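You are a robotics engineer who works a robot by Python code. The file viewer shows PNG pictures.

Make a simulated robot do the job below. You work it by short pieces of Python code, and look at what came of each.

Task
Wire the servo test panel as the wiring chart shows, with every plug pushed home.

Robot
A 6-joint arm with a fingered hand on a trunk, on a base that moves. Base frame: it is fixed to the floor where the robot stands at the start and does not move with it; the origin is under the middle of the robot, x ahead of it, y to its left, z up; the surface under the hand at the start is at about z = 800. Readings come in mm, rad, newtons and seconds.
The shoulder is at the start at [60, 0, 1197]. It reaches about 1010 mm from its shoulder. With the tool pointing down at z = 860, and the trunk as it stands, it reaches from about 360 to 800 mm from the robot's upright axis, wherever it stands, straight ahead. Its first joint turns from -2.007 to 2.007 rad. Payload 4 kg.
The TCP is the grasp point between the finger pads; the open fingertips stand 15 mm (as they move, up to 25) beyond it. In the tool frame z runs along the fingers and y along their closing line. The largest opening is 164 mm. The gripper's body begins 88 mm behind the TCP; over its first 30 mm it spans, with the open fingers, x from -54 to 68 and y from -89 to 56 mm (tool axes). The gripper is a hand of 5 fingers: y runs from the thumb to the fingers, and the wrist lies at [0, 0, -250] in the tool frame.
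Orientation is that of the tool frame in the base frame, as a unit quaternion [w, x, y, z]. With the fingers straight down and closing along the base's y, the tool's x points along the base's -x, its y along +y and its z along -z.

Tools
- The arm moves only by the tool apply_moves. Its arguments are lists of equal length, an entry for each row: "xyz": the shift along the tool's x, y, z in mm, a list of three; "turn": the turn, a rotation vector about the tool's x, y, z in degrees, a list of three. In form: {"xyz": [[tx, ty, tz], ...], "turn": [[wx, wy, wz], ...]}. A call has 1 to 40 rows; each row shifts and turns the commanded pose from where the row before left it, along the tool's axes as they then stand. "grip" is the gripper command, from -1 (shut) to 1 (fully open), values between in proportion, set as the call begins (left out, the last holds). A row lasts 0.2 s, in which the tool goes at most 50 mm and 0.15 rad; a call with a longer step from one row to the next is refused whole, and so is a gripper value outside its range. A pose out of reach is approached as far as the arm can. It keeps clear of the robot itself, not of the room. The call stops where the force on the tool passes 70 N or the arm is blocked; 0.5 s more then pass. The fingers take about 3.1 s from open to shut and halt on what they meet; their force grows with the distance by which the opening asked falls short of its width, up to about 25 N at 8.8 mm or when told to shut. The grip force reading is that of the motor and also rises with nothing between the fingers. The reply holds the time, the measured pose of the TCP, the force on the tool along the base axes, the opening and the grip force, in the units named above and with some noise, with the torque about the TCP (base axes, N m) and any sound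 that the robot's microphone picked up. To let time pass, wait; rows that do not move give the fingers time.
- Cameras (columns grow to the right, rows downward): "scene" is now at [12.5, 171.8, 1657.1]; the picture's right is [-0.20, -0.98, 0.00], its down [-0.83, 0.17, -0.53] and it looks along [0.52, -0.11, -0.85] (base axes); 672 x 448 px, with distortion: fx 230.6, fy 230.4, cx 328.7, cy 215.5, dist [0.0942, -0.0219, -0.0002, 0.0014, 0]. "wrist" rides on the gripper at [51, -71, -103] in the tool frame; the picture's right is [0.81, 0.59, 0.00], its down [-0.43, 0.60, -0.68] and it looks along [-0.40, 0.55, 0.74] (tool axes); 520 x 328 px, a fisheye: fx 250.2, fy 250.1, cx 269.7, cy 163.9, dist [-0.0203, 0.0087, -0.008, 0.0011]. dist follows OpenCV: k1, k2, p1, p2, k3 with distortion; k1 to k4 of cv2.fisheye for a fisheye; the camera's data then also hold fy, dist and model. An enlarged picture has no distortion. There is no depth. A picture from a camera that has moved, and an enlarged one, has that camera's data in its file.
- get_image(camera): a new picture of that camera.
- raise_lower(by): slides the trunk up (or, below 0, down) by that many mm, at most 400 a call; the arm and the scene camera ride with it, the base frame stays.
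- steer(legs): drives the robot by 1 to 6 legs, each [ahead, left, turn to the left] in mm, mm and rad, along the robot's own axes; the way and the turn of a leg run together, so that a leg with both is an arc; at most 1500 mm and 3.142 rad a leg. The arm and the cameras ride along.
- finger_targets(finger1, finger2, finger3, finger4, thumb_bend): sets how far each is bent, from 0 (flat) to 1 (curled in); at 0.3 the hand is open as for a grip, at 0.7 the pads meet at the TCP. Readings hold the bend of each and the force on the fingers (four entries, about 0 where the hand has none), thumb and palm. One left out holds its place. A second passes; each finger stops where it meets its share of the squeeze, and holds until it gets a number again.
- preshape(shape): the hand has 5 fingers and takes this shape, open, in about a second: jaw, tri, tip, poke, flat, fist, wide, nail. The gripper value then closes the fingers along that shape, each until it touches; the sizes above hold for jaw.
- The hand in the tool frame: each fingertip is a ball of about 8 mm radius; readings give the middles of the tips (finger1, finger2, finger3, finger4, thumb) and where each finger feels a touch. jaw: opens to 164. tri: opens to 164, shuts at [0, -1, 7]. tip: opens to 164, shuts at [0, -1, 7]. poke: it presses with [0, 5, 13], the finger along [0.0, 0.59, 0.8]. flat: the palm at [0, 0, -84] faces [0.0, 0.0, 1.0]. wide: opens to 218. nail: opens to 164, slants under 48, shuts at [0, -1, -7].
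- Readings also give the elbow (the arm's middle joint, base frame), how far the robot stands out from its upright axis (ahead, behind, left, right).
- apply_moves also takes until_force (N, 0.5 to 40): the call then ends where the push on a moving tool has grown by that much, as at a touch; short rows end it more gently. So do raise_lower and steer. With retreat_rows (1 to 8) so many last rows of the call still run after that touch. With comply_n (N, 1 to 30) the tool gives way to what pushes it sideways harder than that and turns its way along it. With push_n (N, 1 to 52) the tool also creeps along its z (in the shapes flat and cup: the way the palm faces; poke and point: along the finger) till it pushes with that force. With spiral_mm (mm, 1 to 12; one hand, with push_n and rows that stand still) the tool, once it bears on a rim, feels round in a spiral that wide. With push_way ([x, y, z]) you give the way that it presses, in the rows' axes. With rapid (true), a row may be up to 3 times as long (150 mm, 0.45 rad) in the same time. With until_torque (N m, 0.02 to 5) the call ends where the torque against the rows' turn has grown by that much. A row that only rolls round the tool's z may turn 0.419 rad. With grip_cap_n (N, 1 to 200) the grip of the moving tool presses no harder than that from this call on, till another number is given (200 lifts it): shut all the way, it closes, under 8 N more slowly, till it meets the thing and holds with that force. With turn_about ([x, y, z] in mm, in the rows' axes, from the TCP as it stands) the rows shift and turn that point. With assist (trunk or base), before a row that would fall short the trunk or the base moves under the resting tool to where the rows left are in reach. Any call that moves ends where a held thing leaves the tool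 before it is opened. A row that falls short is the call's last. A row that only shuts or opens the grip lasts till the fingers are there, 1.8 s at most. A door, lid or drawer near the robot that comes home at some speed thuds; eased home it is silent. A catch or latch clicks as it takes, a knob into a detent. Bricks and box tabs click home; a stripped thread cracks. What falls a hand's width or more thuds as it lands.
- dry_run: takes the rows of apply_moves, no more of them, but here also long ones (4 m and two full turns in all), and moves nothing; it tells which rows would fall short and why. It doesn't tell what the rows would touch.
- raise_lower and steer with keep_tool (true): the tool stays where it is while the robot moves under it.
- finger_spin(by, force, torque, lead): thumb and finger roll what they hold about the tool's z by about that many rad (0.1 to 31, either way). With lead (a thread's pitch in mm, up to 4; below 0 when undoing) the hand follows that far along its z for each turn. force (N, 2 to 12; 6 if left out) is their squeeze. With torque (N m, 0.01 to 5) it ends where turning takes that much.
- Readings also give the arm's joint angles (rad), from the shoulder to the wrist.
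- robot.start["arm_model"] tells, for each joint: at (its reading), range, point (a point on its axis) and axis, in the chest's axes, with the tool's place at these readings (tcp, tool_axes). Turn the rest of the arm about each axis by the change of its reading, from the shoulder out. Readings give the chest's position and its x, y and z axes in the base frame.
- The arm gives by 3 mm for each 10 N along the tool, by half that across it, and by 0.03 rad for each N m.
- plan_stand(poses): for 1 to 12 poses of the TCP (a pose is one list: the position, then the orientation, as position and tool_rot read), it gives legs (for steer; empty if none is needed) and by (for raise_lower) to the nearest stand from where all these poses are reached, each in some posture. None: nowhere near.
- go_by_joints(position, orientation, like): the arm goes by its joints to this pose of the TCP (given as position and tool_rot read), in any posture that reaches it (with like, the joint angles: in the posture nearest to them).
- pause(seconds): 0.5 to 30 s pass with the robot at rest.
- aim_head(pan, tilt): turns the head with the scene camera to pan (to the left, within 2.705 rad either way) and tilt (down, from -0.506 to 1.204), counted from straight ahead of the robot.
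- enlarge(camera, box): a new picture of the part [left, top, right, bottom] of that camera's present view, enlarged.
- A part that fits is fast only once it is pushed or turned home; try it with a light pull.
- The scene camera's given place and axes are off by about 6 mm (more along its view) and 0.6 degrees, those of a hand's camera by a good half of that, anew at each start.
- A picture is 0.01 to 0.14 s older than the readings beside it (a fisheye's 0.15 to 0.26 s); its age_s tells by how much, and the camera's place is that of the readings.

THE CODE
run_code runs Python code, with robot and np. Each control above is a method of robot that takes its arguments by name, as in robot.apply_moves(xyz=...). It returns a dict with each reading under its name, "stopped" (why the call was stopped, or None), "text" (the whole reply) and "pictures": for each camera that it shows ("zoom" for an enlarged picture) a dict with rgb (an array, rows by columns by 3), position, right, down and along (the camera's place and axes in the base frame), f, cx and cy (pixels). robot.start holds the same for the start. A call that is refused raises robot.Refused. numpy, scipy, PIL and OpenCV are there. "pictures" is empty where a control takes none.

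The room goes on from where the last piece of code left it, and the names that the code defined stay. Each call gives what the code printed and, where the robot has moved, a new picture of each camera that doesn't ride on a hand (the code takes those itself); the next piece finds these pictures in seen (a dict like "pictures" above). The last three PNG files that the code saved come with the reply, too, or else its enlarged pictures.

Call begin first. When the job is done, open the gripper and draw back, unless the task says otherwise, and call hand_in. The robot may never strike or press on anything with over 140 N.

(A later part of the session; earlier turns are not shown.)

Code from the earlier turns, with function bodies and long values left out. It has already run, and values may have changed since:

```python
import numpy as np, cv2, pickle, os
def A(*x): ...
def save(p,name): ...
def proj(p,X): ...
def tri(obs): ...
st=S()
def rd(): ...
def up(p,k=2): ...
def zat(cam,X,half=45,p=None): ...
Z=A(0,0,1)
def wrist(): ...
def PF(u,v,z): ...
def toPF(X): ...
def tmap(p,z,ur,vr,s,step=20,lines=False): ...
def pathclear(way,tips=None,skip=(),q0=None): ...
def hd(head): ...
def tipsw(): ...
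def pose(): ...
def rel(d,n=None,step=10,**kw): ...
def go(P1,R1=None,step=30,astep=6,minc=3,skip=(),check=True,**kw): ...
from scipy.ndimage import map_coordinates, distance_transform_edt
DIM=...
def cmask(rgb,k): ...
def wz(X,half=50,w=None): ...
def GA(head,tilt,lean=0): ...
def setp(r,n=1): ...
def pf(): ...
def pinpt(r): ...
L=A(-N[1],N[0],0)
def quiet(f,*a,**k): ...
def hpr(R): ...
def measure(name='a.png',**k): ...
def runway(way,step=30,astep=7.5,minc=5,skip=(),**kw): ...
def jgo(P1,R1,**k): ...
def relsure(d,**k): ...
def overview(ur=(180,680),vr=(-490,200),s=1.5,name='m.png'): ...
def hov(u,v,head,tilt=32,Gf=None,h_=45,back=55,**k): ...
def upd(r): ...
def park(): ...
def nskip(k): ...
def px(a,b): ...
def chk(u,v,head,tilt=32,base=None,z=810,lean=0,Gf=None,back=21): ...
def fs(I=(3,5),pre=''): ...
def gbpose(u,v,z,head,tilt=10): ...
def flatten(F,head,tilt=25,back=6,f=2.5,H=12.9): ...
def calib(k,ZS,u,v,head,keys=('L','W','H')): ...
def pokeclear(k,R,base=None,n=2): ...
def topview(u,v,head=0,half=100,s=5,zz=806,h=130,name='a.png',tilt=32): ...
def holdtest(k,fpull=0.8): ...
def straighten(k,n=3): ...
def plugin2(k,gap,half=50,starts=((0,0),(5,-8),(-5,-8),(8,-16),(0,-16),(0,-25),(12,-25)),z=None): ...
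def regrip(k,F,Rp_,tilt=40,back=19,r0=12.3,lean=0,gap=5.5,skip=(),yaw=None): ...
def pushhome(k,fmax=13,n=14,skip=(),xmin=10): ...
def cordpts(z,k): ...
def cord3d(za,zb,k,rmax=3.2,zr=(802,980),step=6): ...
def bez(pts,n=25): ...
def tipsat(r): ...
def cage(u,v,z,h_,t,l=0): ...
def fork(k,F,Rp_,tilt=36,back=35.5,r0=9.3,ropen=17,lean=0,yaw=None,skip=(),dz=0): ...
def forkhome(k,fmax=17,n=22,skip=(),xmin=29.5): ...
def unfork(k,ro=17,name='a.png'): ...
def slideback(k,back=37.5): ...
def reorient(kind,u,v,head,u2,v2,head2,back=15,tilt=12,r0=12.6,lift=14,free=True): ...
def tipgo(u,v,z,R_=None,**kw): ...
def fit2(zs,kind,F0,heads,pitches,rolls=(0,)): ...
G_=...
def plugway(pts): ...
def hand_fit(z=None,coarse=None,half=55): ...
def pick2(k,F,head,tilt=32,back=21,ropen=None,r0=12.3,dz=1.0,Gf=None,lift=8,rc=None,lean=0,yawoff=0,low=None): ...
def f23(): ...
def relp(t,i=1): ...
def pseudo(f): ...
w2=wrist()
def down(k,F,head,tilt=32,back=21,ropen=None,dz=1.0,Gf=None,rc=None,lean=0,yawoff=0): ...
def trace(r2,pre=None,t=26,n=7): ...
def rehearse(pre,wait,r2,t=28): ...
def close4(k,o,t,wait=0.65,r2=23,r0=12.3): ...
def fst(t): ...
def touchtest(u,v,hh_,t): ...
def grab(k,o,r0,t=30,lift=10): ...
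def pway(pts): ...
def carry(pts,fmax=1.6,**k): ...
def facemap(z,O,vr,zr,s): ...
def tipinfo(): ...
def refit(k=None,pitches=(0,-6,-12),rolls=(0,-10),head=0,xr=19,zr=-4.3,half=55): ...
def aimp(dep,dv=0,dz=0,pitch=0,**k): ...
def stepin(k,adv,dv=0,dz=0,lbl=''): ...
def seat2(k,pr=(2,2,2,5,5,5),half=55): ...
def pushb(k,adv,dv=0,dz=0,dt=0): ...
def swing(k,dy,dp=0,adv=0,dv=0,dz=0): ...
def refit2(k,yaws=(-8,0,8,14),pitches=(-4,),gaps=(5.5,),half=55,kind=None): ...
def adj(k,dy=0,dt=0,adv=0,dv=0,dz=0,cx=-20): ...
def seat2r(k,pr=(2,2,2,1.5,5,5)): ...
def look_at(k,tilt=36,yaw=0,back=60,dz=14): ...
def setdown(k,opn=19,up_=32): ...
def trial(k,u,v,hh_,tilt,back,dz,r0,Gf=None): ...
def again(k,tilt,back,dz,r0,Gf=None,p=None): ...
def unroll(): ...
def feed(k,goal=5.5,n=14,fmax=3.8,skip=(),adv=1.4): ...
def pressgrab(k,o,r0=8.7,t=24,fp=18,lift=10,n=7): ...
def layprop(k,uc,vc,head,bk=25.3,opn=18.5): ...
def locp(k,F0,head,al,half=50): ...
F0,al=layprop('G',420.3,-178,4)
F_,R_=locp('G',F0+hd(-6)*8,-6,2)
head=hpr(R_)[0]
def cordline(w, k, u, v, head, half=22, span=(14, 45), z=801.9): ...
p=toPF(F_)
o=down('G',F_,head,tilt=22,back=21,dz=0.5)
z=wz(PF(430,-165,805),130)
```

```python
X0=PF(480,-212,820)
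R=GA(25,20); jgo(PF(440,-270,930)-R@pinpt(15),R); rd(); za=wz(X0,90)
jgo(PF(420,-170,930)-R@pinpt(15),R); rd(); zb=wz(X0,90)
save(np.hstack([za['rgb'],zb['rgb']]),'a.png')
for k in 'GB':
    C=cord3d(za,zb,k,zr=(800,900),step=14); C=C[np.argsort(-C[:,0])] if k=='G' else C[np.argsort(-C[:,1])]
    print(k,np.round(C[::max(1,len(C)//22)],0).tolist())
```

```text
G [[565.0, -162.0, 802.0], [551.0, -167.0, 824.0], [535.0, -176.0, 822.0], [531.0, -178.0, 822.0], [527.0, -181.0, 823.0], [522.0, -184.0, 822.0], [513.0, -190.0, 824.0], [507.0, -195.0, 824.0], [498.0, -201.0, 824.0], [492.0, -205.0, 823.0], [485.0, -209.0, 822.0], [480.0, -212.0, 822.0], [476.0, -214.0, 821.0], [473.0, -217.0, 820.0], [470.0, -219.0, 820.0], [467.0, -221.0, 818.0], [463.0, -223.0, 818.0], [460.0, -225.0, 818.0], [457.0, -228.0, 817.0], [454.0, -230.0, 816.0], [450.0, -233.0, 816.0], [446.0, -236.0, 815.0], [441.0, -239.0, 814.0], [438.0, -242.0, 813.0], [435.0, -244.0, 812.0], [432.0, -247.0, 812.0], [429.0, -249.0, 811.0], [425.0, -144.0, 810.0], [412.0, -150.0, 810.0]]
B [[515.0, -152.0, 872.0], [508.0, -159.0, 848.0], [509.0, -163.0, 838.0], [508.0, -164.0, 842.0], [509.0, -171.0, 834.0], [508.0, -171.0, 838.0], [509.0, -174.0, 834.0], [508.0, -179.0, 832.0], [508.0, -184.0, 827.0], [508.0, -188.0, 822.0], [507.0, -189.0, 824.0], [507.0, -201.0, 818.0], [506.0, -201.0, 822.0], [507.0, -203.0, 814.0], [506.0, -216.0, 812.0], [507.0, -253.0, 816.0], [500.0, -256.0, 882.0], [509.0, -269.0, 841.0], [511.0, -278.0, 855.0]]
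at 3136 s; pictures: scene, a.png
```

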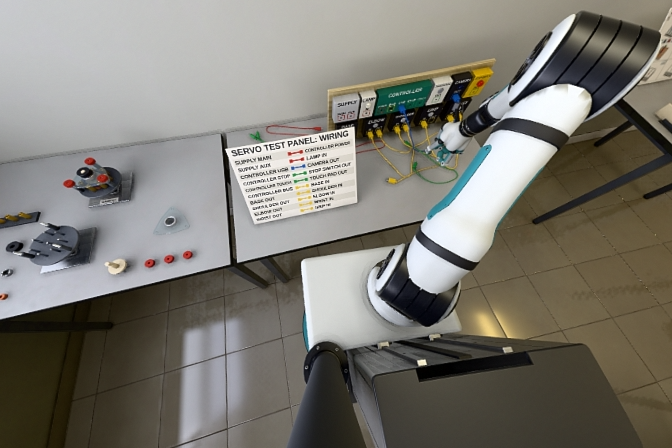

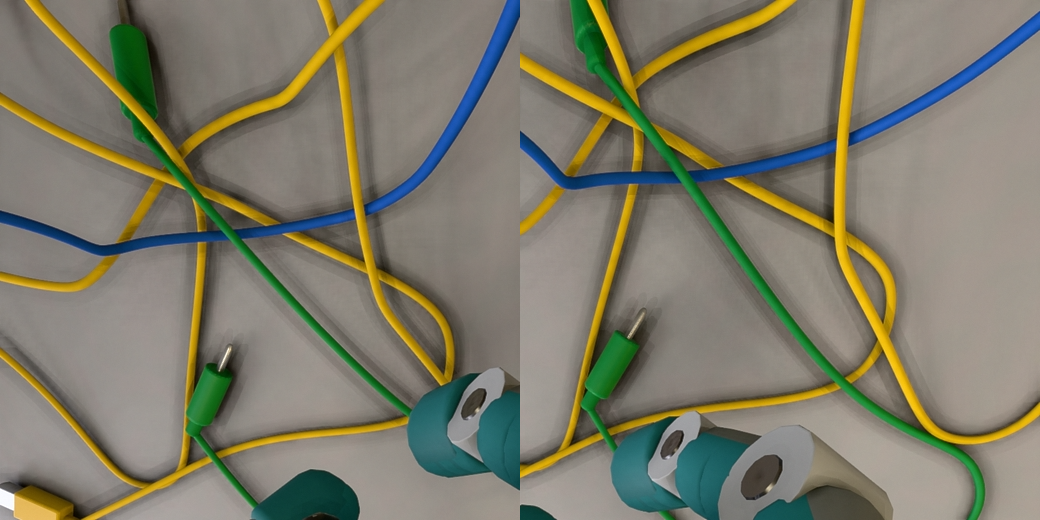

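```python
setp(17)
P,R=cage(477,-214,810.5,32,14)
jgo(P+Z*45,R); quiet(go,P+Z*5,R,step=6,check=False,until_force=3); quiet(rel,-Z*7,step=1,until_force=1.5)
relsure(Z*1.0); rd(); print([np.round(toPF(t),1) for t in tipsw()][0:4:3])
z1=wz(PF(477,-214,820),70)
setp(6); fst(14)
relsure(Z*35,step=6); rd(); fst(14)
z2=wz(PF(477,-214,855),120)
save(np.hstack([z1['rgb'],z2['rgb']]),'a.png')
```

```text
[array([ 490.4, -227.7,  811.6]), array([ 471.4, -198.7,  810.6])]
[0.0, 0.0, 0.1, 0.1] [16.3 35.9 32.6] [-15.8  35.8  32.2] [8.5, -1.1, 6.8] [-7.1, -1.7, 5.8] [-0.17, 0.12, 0.18]
[0.0, 0.1, 0.0, 0.0] [16.3 35.9 32.6] [-15.8  35.8  32.2] [6.4, -1.9, 5.5] [-7.1, -1.7, 5.8] [0.23, 0.02, -0.28]
at 3146 s; pictures: scene, a.png
```

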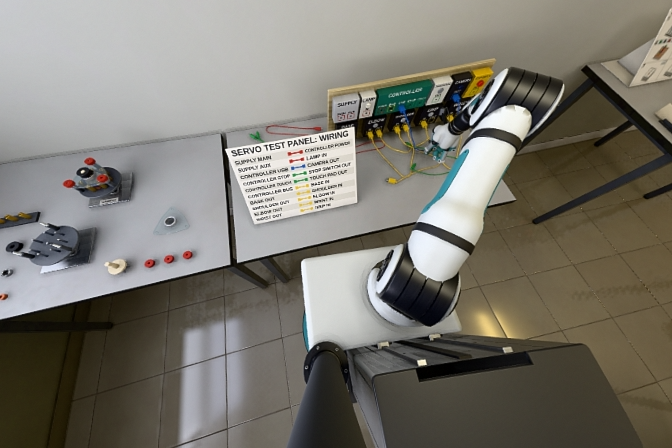

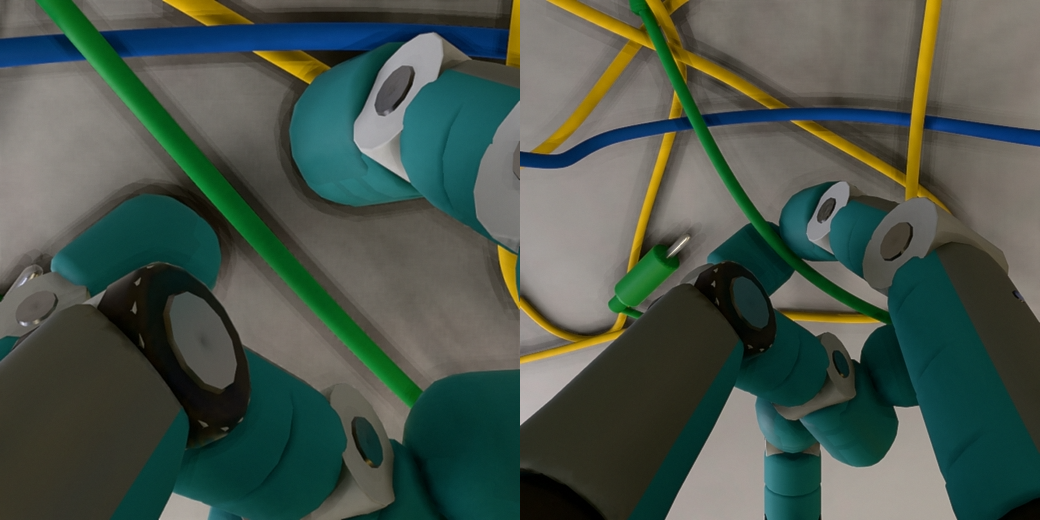

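```python
ims=[]
for (u,v,z,t) in ((485,-200,880,22),(500,-185,915,30),(505,-180,945,30)):
    P,R=cage(u,v,z,32,t); r=quiet(go,P,R,step=8,astep=3,until_force=2.0); rd()
    print(r['stopped'] if r else None,np.round(toPF(st.r['mean force']),1),pf())
    ims.append(cv2.resize(wz(PF(550,-165,z-60),130)['rgb'],(430,430)))
save(np.hstack(ims),'a.png')
z=zat('scene',PF(540,-170,870),half=35); save(z,'b.png')
```

```text
None [0.1 0.4 0. ] (0.0, 0.0)
None [ 0.1 -0.3 -0. ] (0.0, 0.0)
None [ 0.2 -0.3 -0.3] (0.1, 0.0)
at 3153 s; pictures: scene, a.png, b.png
```

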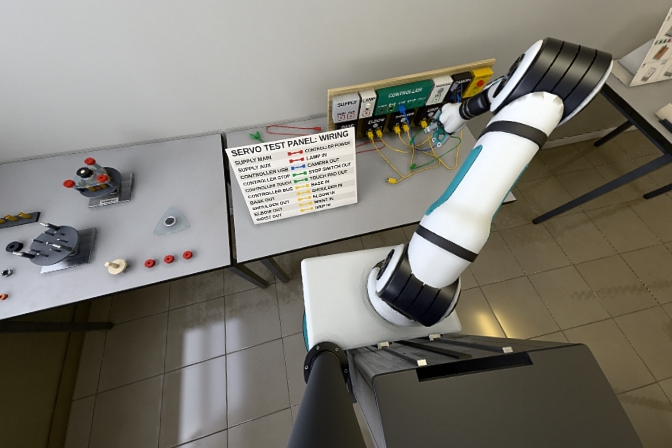

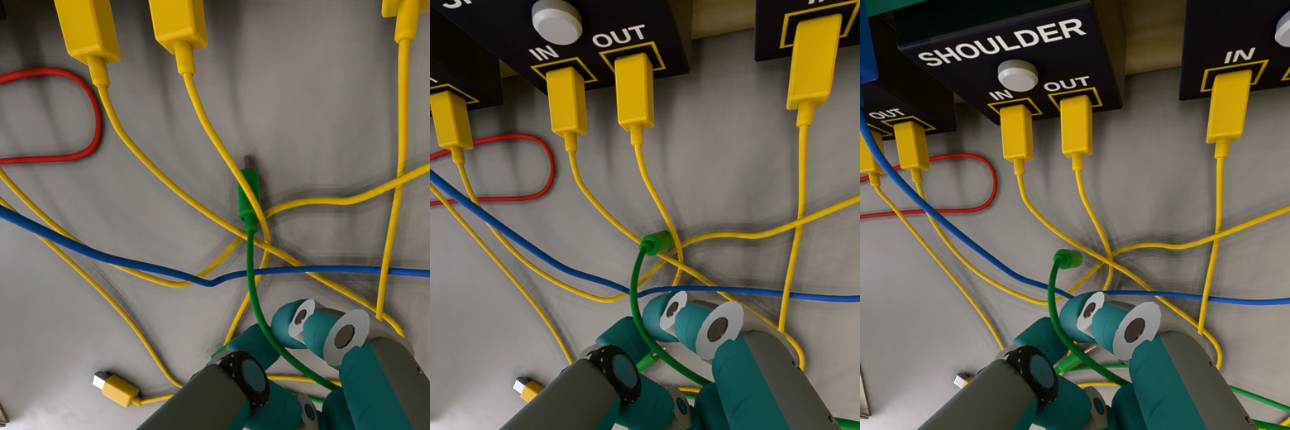

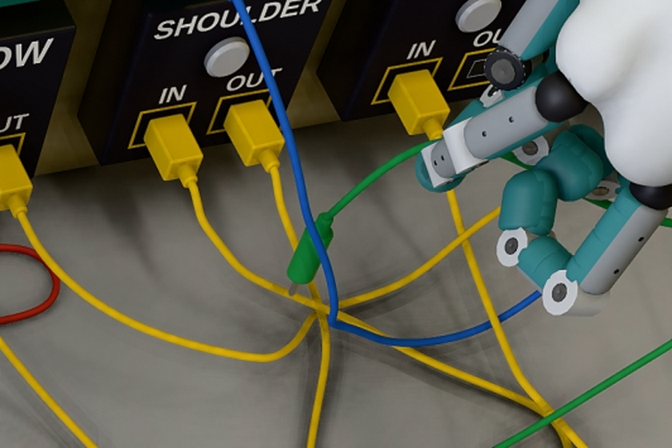

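```python
for (u,v,z,t) in ((490,-190,1020,25),(440,-200,1080,20),(400,-190,1160,20),(380,-190,1230,20)):
    P,R=cage(u,v,z,32,t); r=quiet(go,P,R,step=12,astep=3); rd()
    print(r['stopped'] if r else None,np.round(toPF(st.r['mean force']),1),pf())
upd(robot.pause(seconds=2))
w=wrist(); save(up(w,2),'w.png')
z=zat('scene',PF(400,-190,1000),half=110); save(z,'b.png')
```

```text
None [-0.1  0.1 -0.3] (0.1, 0.0)
None [ 0.2  0.1 -0.5] (0.1, 0.0)
None [ 0.5 -0.2 -0.4] (0.0, 0.1)
None [-0.  -0.3 -0.1] (0.0, 0.0)
at 3165 s; pictures: scene, w.png, b.png
```

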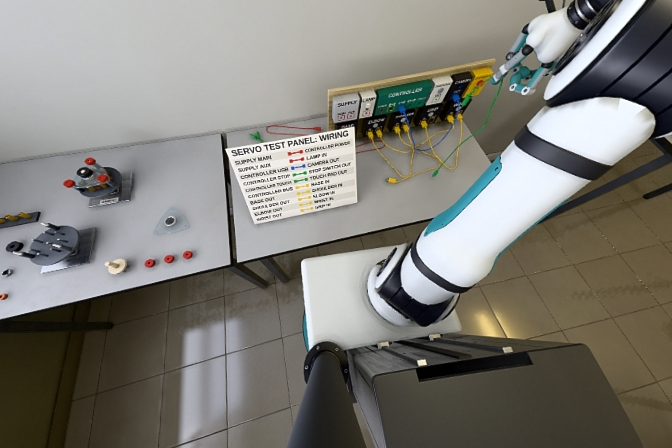

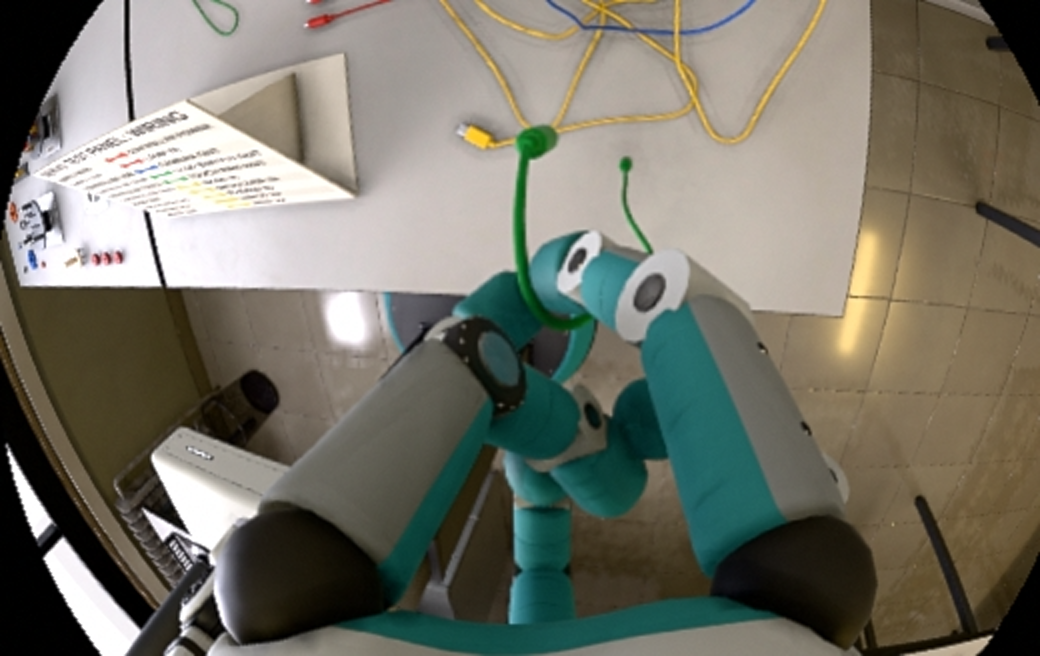

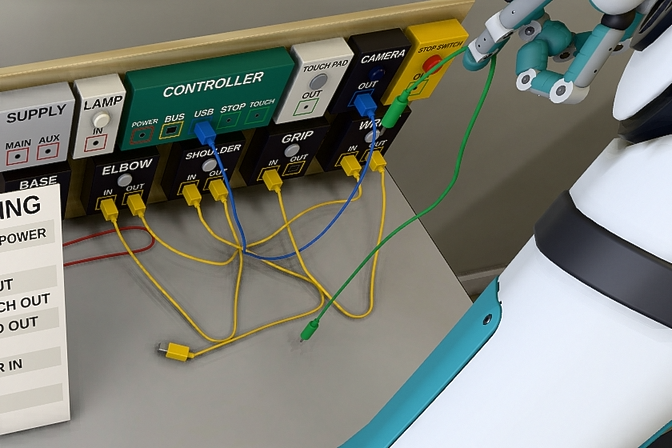

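```python
def cway(pts): return [pose()]+[cage(u,v,z,h_,t) for u,v,z,h_,t in pts]
w1=cway([(380,-190,1255,32,20),(300,-385,1255,25,20)])
print(pathclear(w1)); runway(w1,step=14,astep=3); upd(robot.pause(seconds=2))
w2=cway([(298,-380,1222,25,20),(290,-330,1180,25,20),(282,-240,1090,25,20),(285,-160,1020,25,20),(310,-95,965,22,20)])
print(pathclear(w2)); runway(w2,step=12,astep=3); upd(robot.pause(seconds=1))
w=wrist(); save(up(w,2),'w.png')
z=zat('scene',PF(360,-160,860),half=95); save(z,'b.png')
```

```text
{'q': array([1.07, 0.77, 0.  , 0.73, 0.35, 1.65, 1.57]), 'margin': -0.24, 'err': 0.0, 'dq': 0.1, 'clear': (305.5, 'upper', 'f1l1')}
Traceback (most recent call last):
  File "code305", line 4, in <module>
    print(pathclear(w1)); runway(w1,step=14,astep=3); upd(robot.pause(seconds=2))
                          ~~~~~~^^^^^^^^^^^^^^^^^^^^
Exception: path bad {'q': array([1.07, 0.77, 0.  , 0.73, 0.35, 1.65, 1.57]), 'margin': -0.24, 'err': 0.0, 'dq': 0.1, 'clear': (305.5, 'upper', 'f1l1')}
at 3165 s; pictures: none, as the robot has not moved
```

```python
for h_,t in ((10,35),(0,45),(10,50),(-10,45)):
    w1=cway([(380,-190,1255,(32+h_)/2,t),(300,-385,1255,h_,t)]); print(h_,t,pathclear(w1))
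```

```text
10 35 {'q': array([1.16, 0.6 , 0.  , 1.07, 0.61, 1.4 , 1.63]), 'margin': 0.02, 'err': 0.0, 'dq': 0.07, 'clear': (302.5, 'upper', 'f1l1')}
0 45 {'q': array([1.2 , 0.49, 0.  , 1.32, 0.81, 1.2 , 1.6 ]), 'margin': 0.12, 'err': 0.0, 'dq': 0.09, 'clear': (301.1, 'upper', 'f1l1')}
10 50 {'q': array([1.24, 0.59, 0.  , 1.2 , 0.89, 1.37, 1.44]), 'margin': 0.04, 'err': 0.0, 'dq': 0.1, 'clear': (301.0, 'upper', 'f1l1')}
-10 45 {'q': array([1.18, 0.4 , 0.  , 1.45, 0.82, 1.04, 1.71]), 'margin': 0.13, 'err': 0.0, 'dq': 0.09, 'clear': (301.4, 'upper', 'f1l1')}
at 3165 s; pictures: none, as the robot has not moved
```

```python
w1=cway([(380,-190,1245,15,35),(305,-385,1245,-2,42)])
print(pathclear(w1)); runway(w1,step=14,astep=3); upd(robot.pause(seconds=2))
w2=cway([(300,-378,1218,-2,42),(290,-330,1180,3,38),(282,-240,1090,12,30),(285,-160,1020,20,24),(310,-95,965,22,20)])
print(pathclear(w2)); runway(w2,step=12,astep=3); upd(robot.pause(seconds=1))
w=wrist(); save(up(w,2),'w.png')
z=zat('scene',PF(360,-160,860),half=95); save(z,'b.png')
```

```text
{'q': array([1.18, 0.49, 0.  , 1.33, 0.76, 1.16, 1.66]), 'margin': 0.13, 'err': 0.0, 'dq': 0.07, 'clear': (301.3, 'upper', 'f1l1')}
{'q': array([0.77, 0.37, 0.  , 2.16, 0.63, 0.58, 1.37]), 'margin': 0.28, 'err': 0.0, 'dq': 0.04, 'clear': (157.4, 'table', 'f4l2')}
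at 3183 s; pictures: scene, w.png, b.png
```

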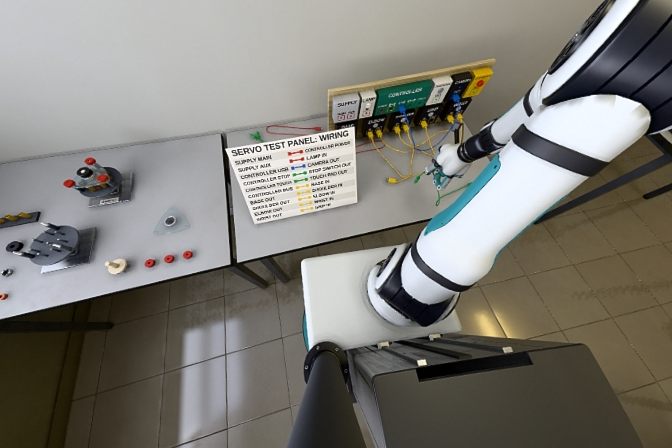

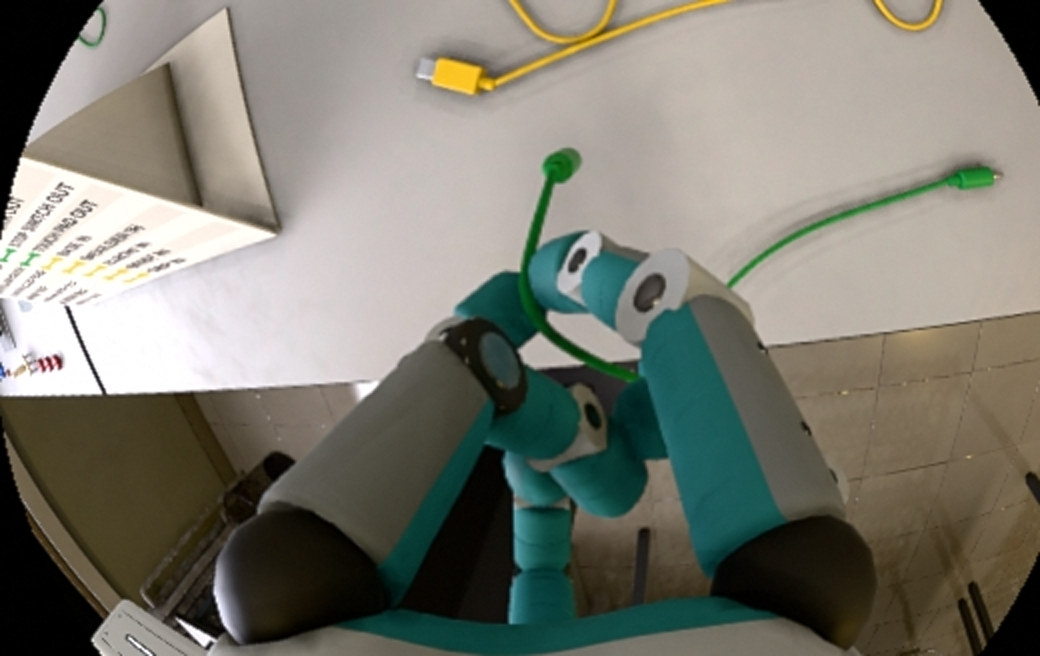

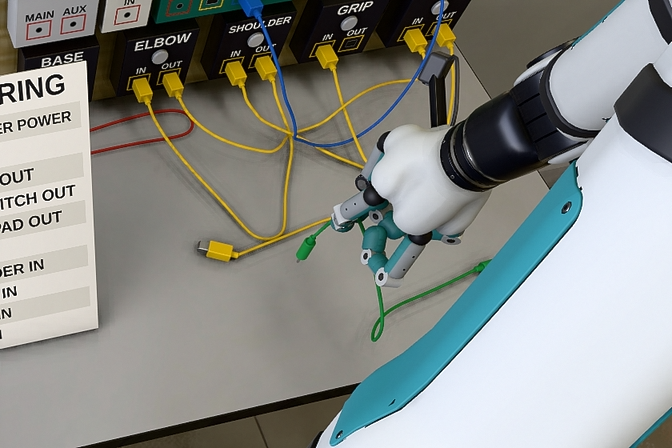

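```python
def gblob(z,k='G'):
    m=cmask(z['rgb'],k).astype(np.uint8); dt=distance_transform_edt(m); y,x=np.unravel_index(dt.argmax(),dt.shape)
    yy,xx=np.nonzero((dt>0.62*dt.max())&(np.hypot(*(np.indices(dt.shape)-A(y,x)[:,None,None]))<3.5*dt.max())); return A(xx.mean(),yy.mean())
a_=wz(PF(345,-70,890),60); b_=zat('scene',PF(345,-70,890),half=22)
X=tri([(a_,gblob(a_)),(b_,gblob(b_))]); print(X)
X=X[0] if isinstance(X,tuple) else X
print(toPF(X)); OFF=toPF(X)-A(310,-95,965); print(OFF)
save(np.hstack([a_['rgb'],cv2.resize(b_['rgb'],(780,520))]),'a.png')
```

```text
(array([340.02, -55.48, 874.43]), [5.1, 4.4])
[332.58 -89.9  874.43]
[ 22.58   5.1  -90.57]
at 3186 s; pictures: a.png
```

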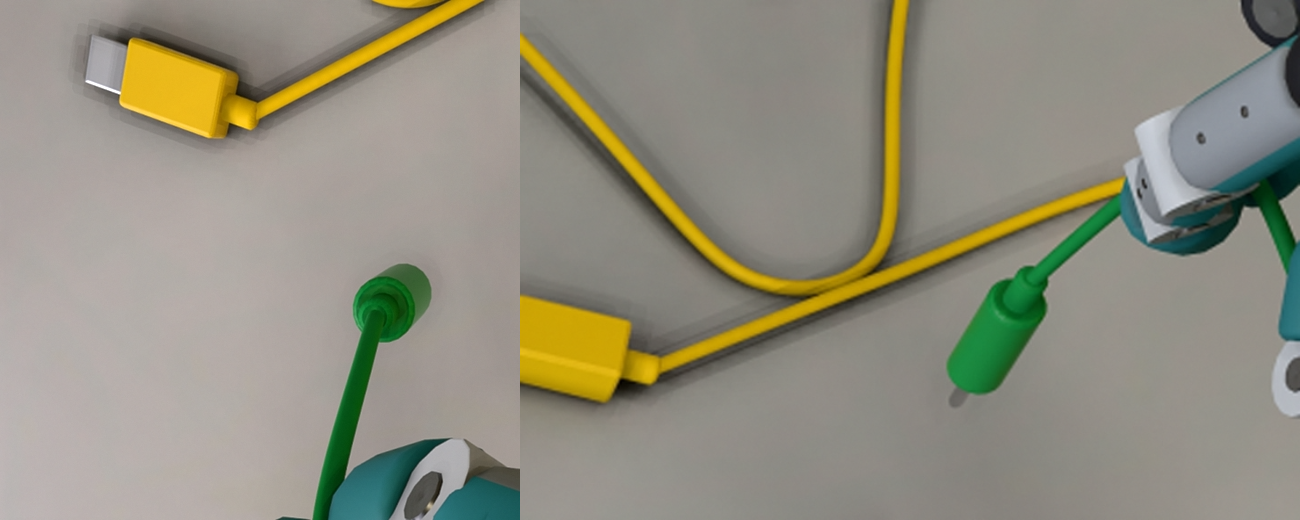

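```python
runway(cway([(380,-45,955,22,20),(449,-1,940,22,20)]),step=10,astep=3); upd(robot.pause(seconds=1.5))
c0=A(449,-1,940)
a_=wz(PF(*(c0+OFF)),70); b_=zat('scene',PF(*(c0+OFF)),half=22)
X,er=tri([(a_,gblob(a_)),(b_,gblob(b_))]); OFF=toPF(X)-c0; print(toPF(X),er,OFF)
save(np.hstack([a_['rgb'],cv2.resize(b_['rgb'],(780,520))]),'a.png')
z=zat('scene',PF(360,-160,860),half=95); save(z,'b.png')
```

```text
[467.16   7.67 847.87] [3.1, 2.8] [ 18.16   8.67 -92.13]
at 3196 s; pictures: scene, a.png, b.png
```

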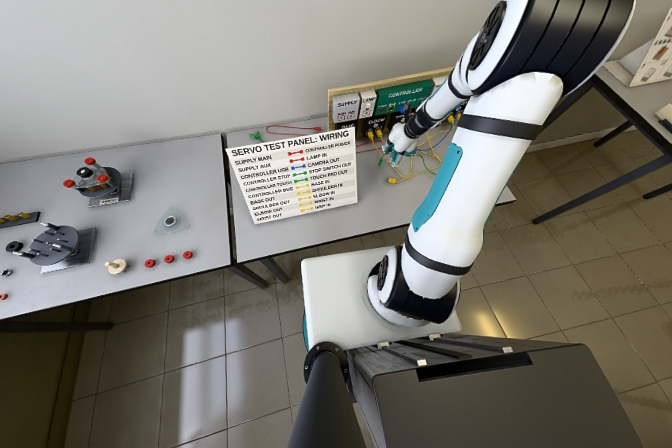

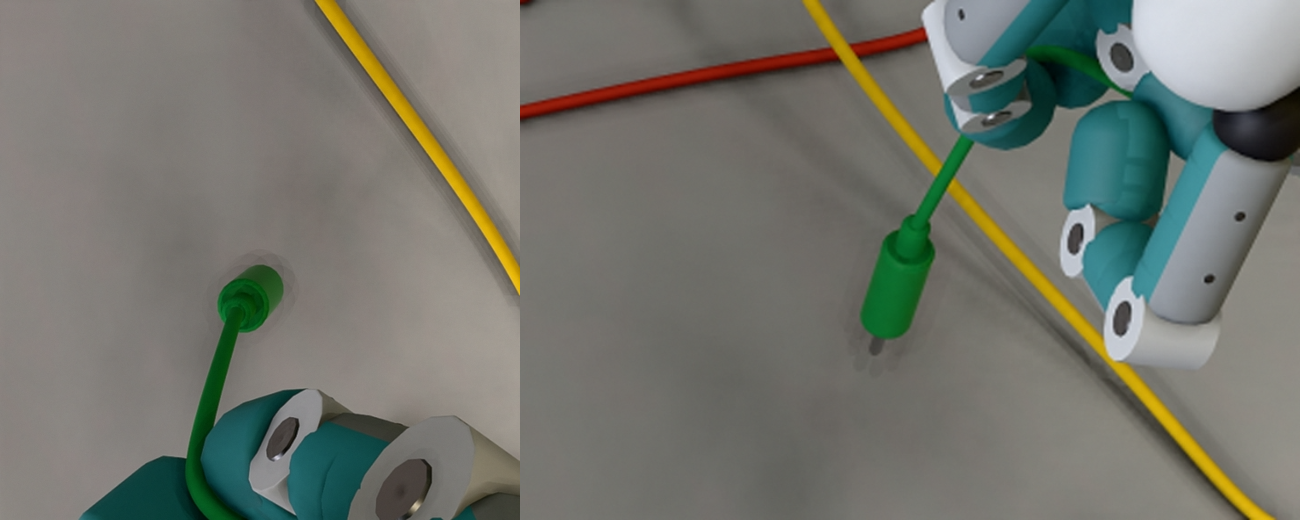

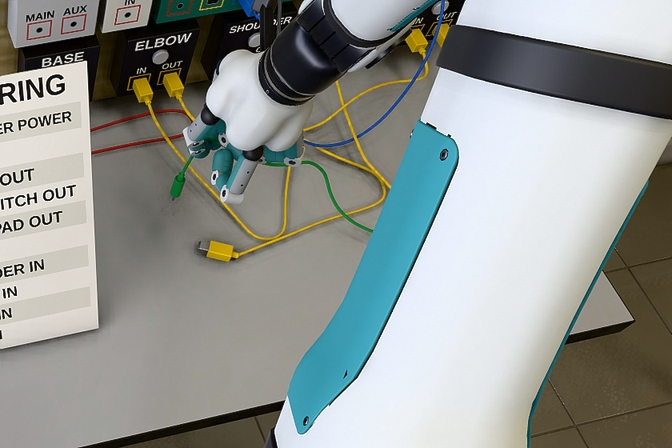

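```python
tip0=A(471,5,800); a=A(np.cos(np.radians(20)),np.sin(np.radians(20)),0)
pts=[(453,-3,925,22,20),(450,-5,917,22,20)]
for th,rr in ((22,118),(38,117),(54,116),(68,115),(77,114)):
    c=tip0-a*rr*np.sin(np.radians(th))+A(0,0,rr*np.cos(np.radians(th))); pts.append((c[0],c[1],c[2],22,20-th/8))
print(np.round(pts[-1],1))
runway(cway(pts),step=6,astep=3); upd(robot.pause(seconds=1))
z=wz(PF(415,-12,810),110); save(z,'a.png')
z=zat('scene',PF(400,-30,820),half=40); save(z,'b.png')
```

```text
[366.6 -33.  825.6  22.   10.4]
at 3206 s; pictures: scene, a.png, b.png
```

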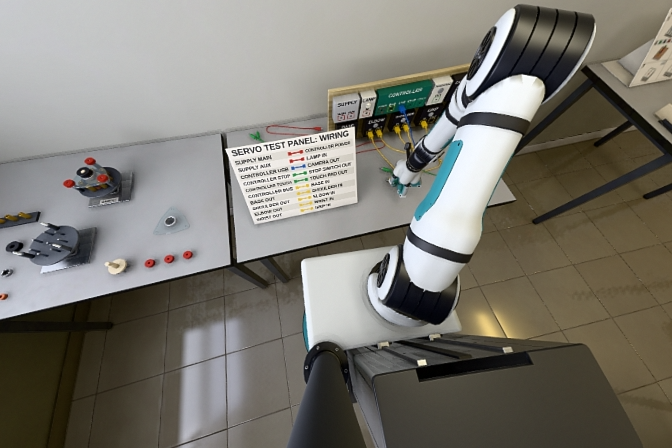

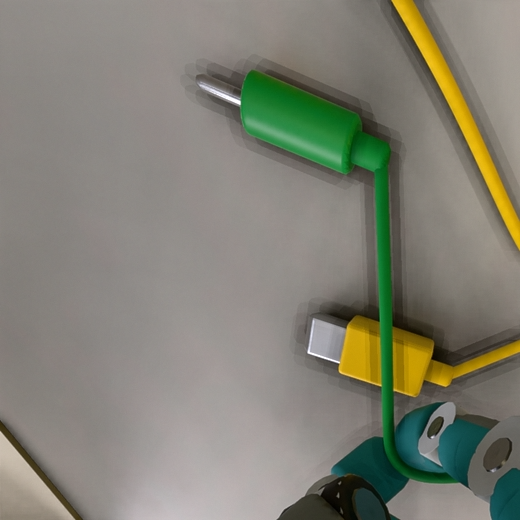

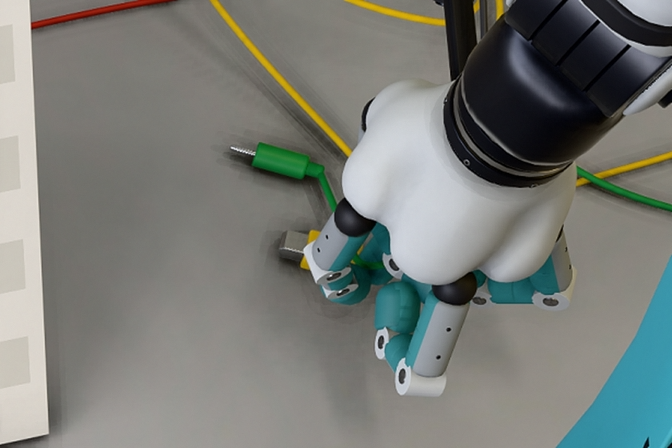

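```python
runway(cway([(334,-35,820,22,8)]),step=4,astep=3); rd()
z1=wz(PF(400,-12,810),110)
setp(20); relsure(Z*45,step=8); rd()
hov(440,-5,30,tilt=15,h_=55,back=40); upd(robot.pause(seconds=1))
z2=wz(PF(410,-15,810),90); save(np.hstack([z1['rgb'],z2['rgb']]),'a.png')
save(tmap(z2,810,(340,480),(-90,60),6,10,False),'m.png')
```

```text
at 3215 s; pictures: scene, a.png, m.png
```

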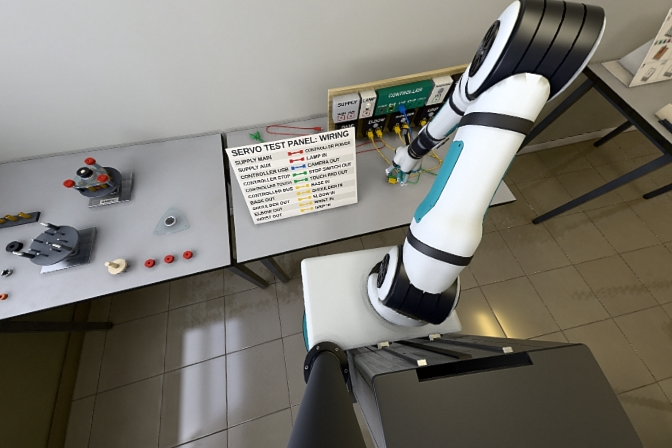

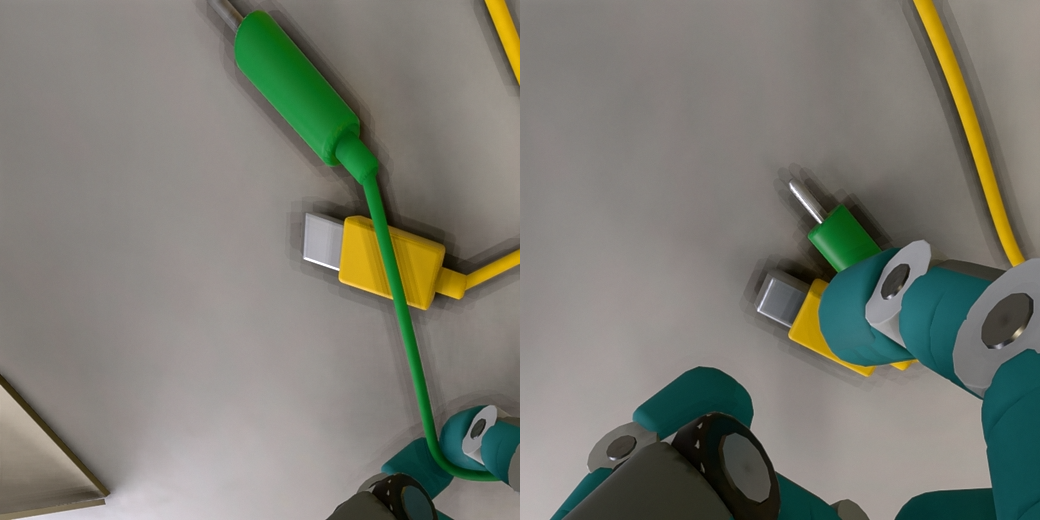

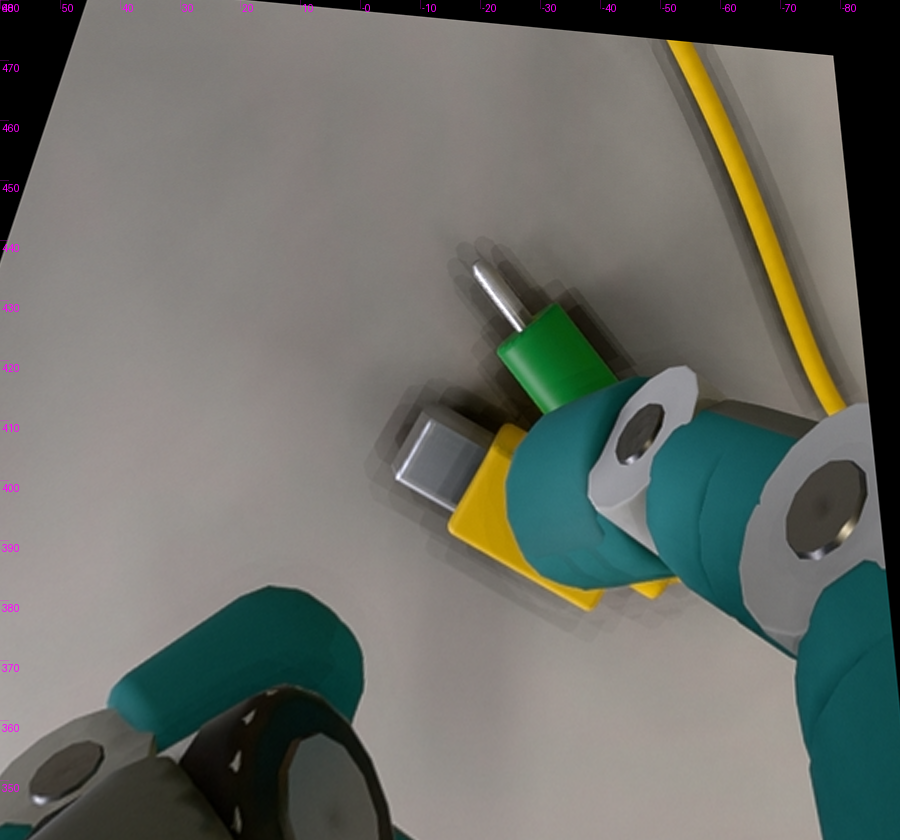

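```python
hov(400,-45,35,tilt=20,h_=70,back=70)
z2=wz(PF(400,-45,810),90); save(tmap(z2,808,(340,460),(-120,20),7,10,False),'a.png')
park(); overview(ur=(180,560),vr=(-490,150),s=1.9)
```

```text
at 3220 s; pictures: scene, a.png, m.png
```

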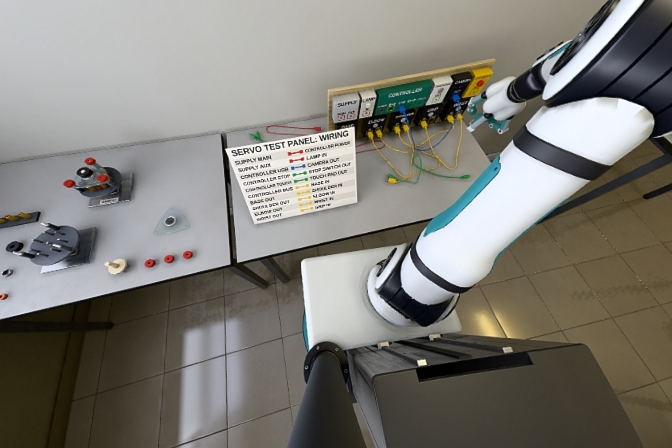

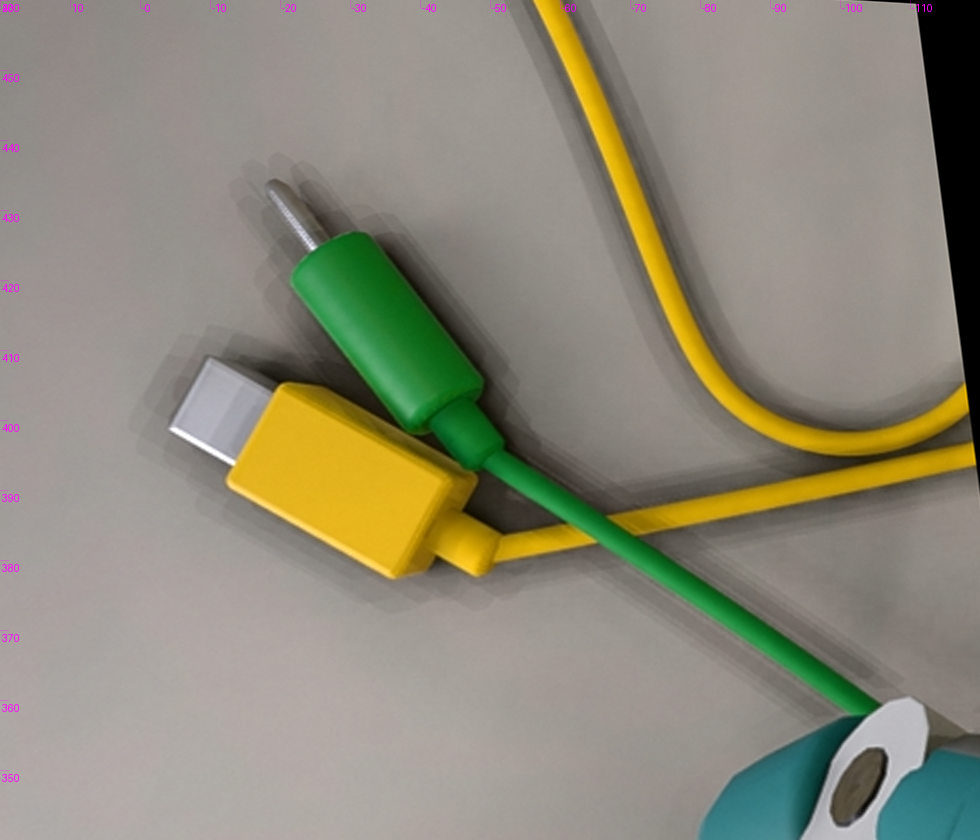

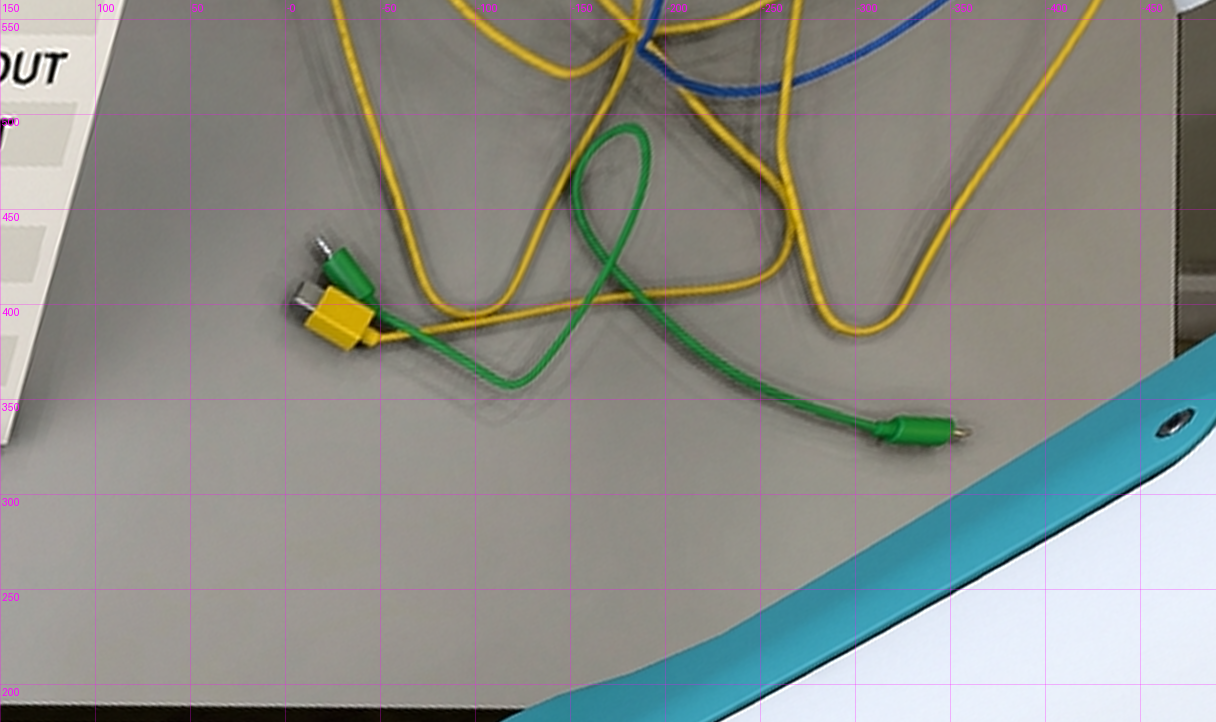

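```python
DIM['G'].update(L=28.23,W=13.07,H=13.07,Lm=14.1)
setp(6)
P,R=cage(424,-1,811.5,5,15); jgo(P+Z*60,R); go(P+Z*6,R,step=8); quiet(go,P,R,step=2,check=False,until_force=1.5); rd()
for (u,v) in ((400,-3),(380,-10),(358,-25)):
    P,R=cage(u,v,811.5,5,15); r=quiet(go,P,R,step=4,check=False,until_force=2.5)
relsure(Z*40,step=10); setp(19)
hov(425,-27,35,tilt=20,h_=45,back=55)
z2=wz(PF(400,-35,810),90); save(tmap(z2,808,(320,460),(-120,20),6,10,False),'a.png')
F_,R_=locp('G',PF(425,-27,806.3),35,3)
```

```text
locp [427.9 -34.7 806.4] [42.23  2.75  0.36] 93 0.074
at 3238 s; pictures: scene, a.png, b.png
```

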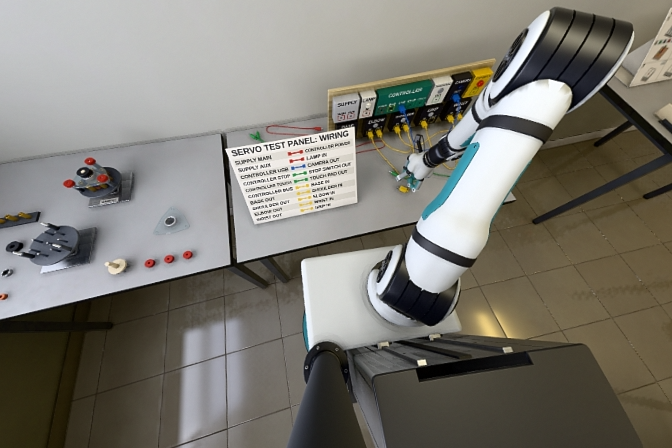

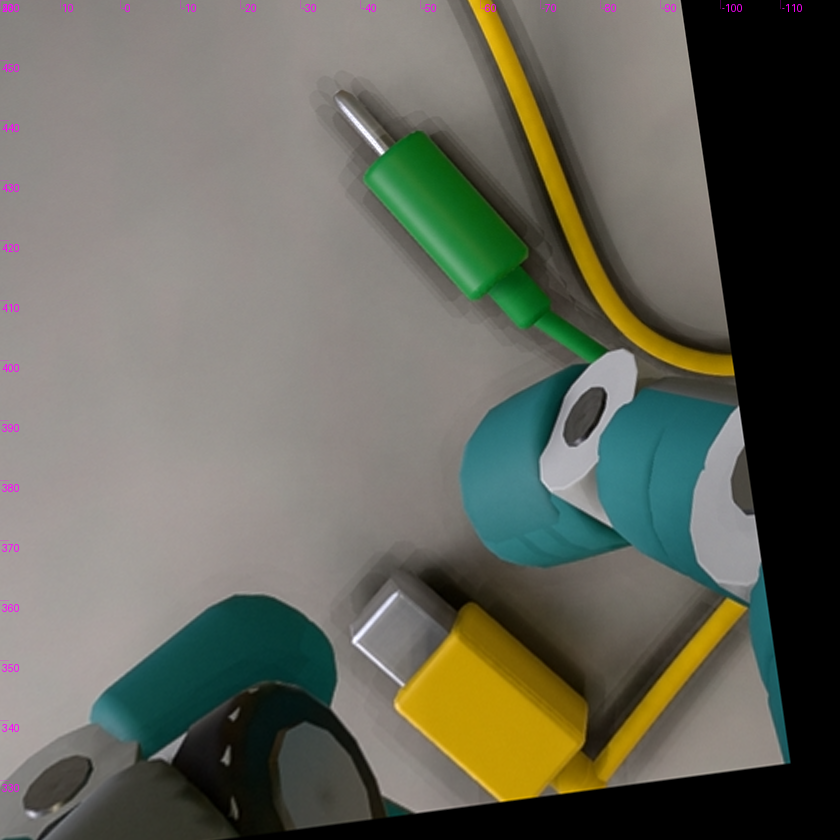

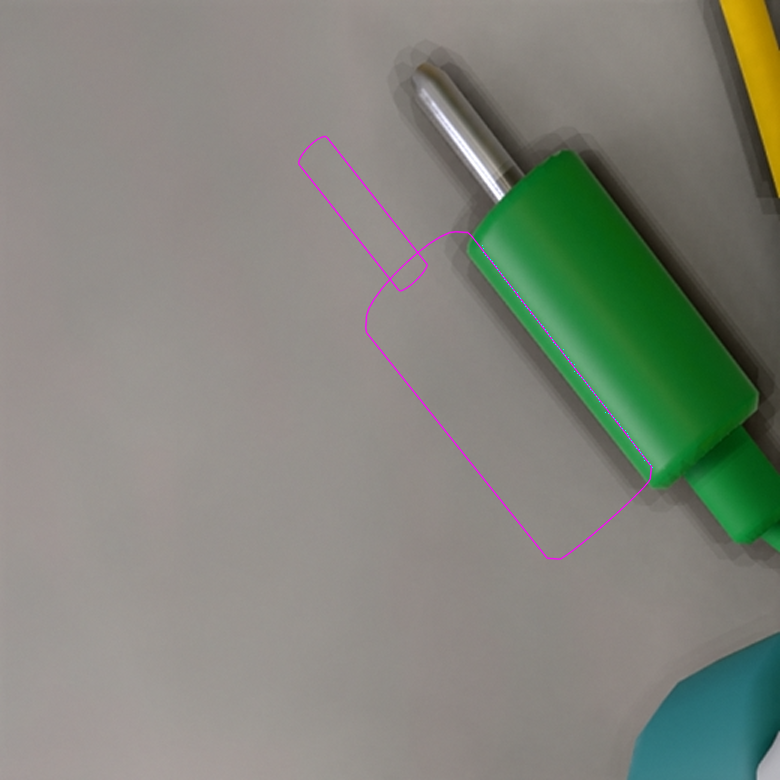

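```python
setp(6)
P,R=cage(470,-33,811.5,22,15); go(P+Z*35,R); go(P+Z*6,R,step=8); quiet(go,P,R,step=2,check=False,until_force=1.5); rd()
for (u,v) in ((474,-50),(478,-72)):
    P,R=cage(u,v,811.5,22,15); r=quiet(go,P,R,step=4,check=False,until_force=2.5)
relsure(L*8+Z*3,step=4); relsure(Z*40,step=10); setp(19)
hov(435,-45,42,tilt=20,h_=45,back=55)
z2=wz(PF(420,-55,810),90); save(tmap(z2,808,(360,490),(-130,10),6,10,False),'a.png')
F_,R_=locp('G',PF(435,-45,806.3),42,3)
```

```text
locp [436.9 -45.5 804.9] [41.58  0.2  -0.01] 256 0.02
at 3251 s; pictures: scene, a.png, b.png
```

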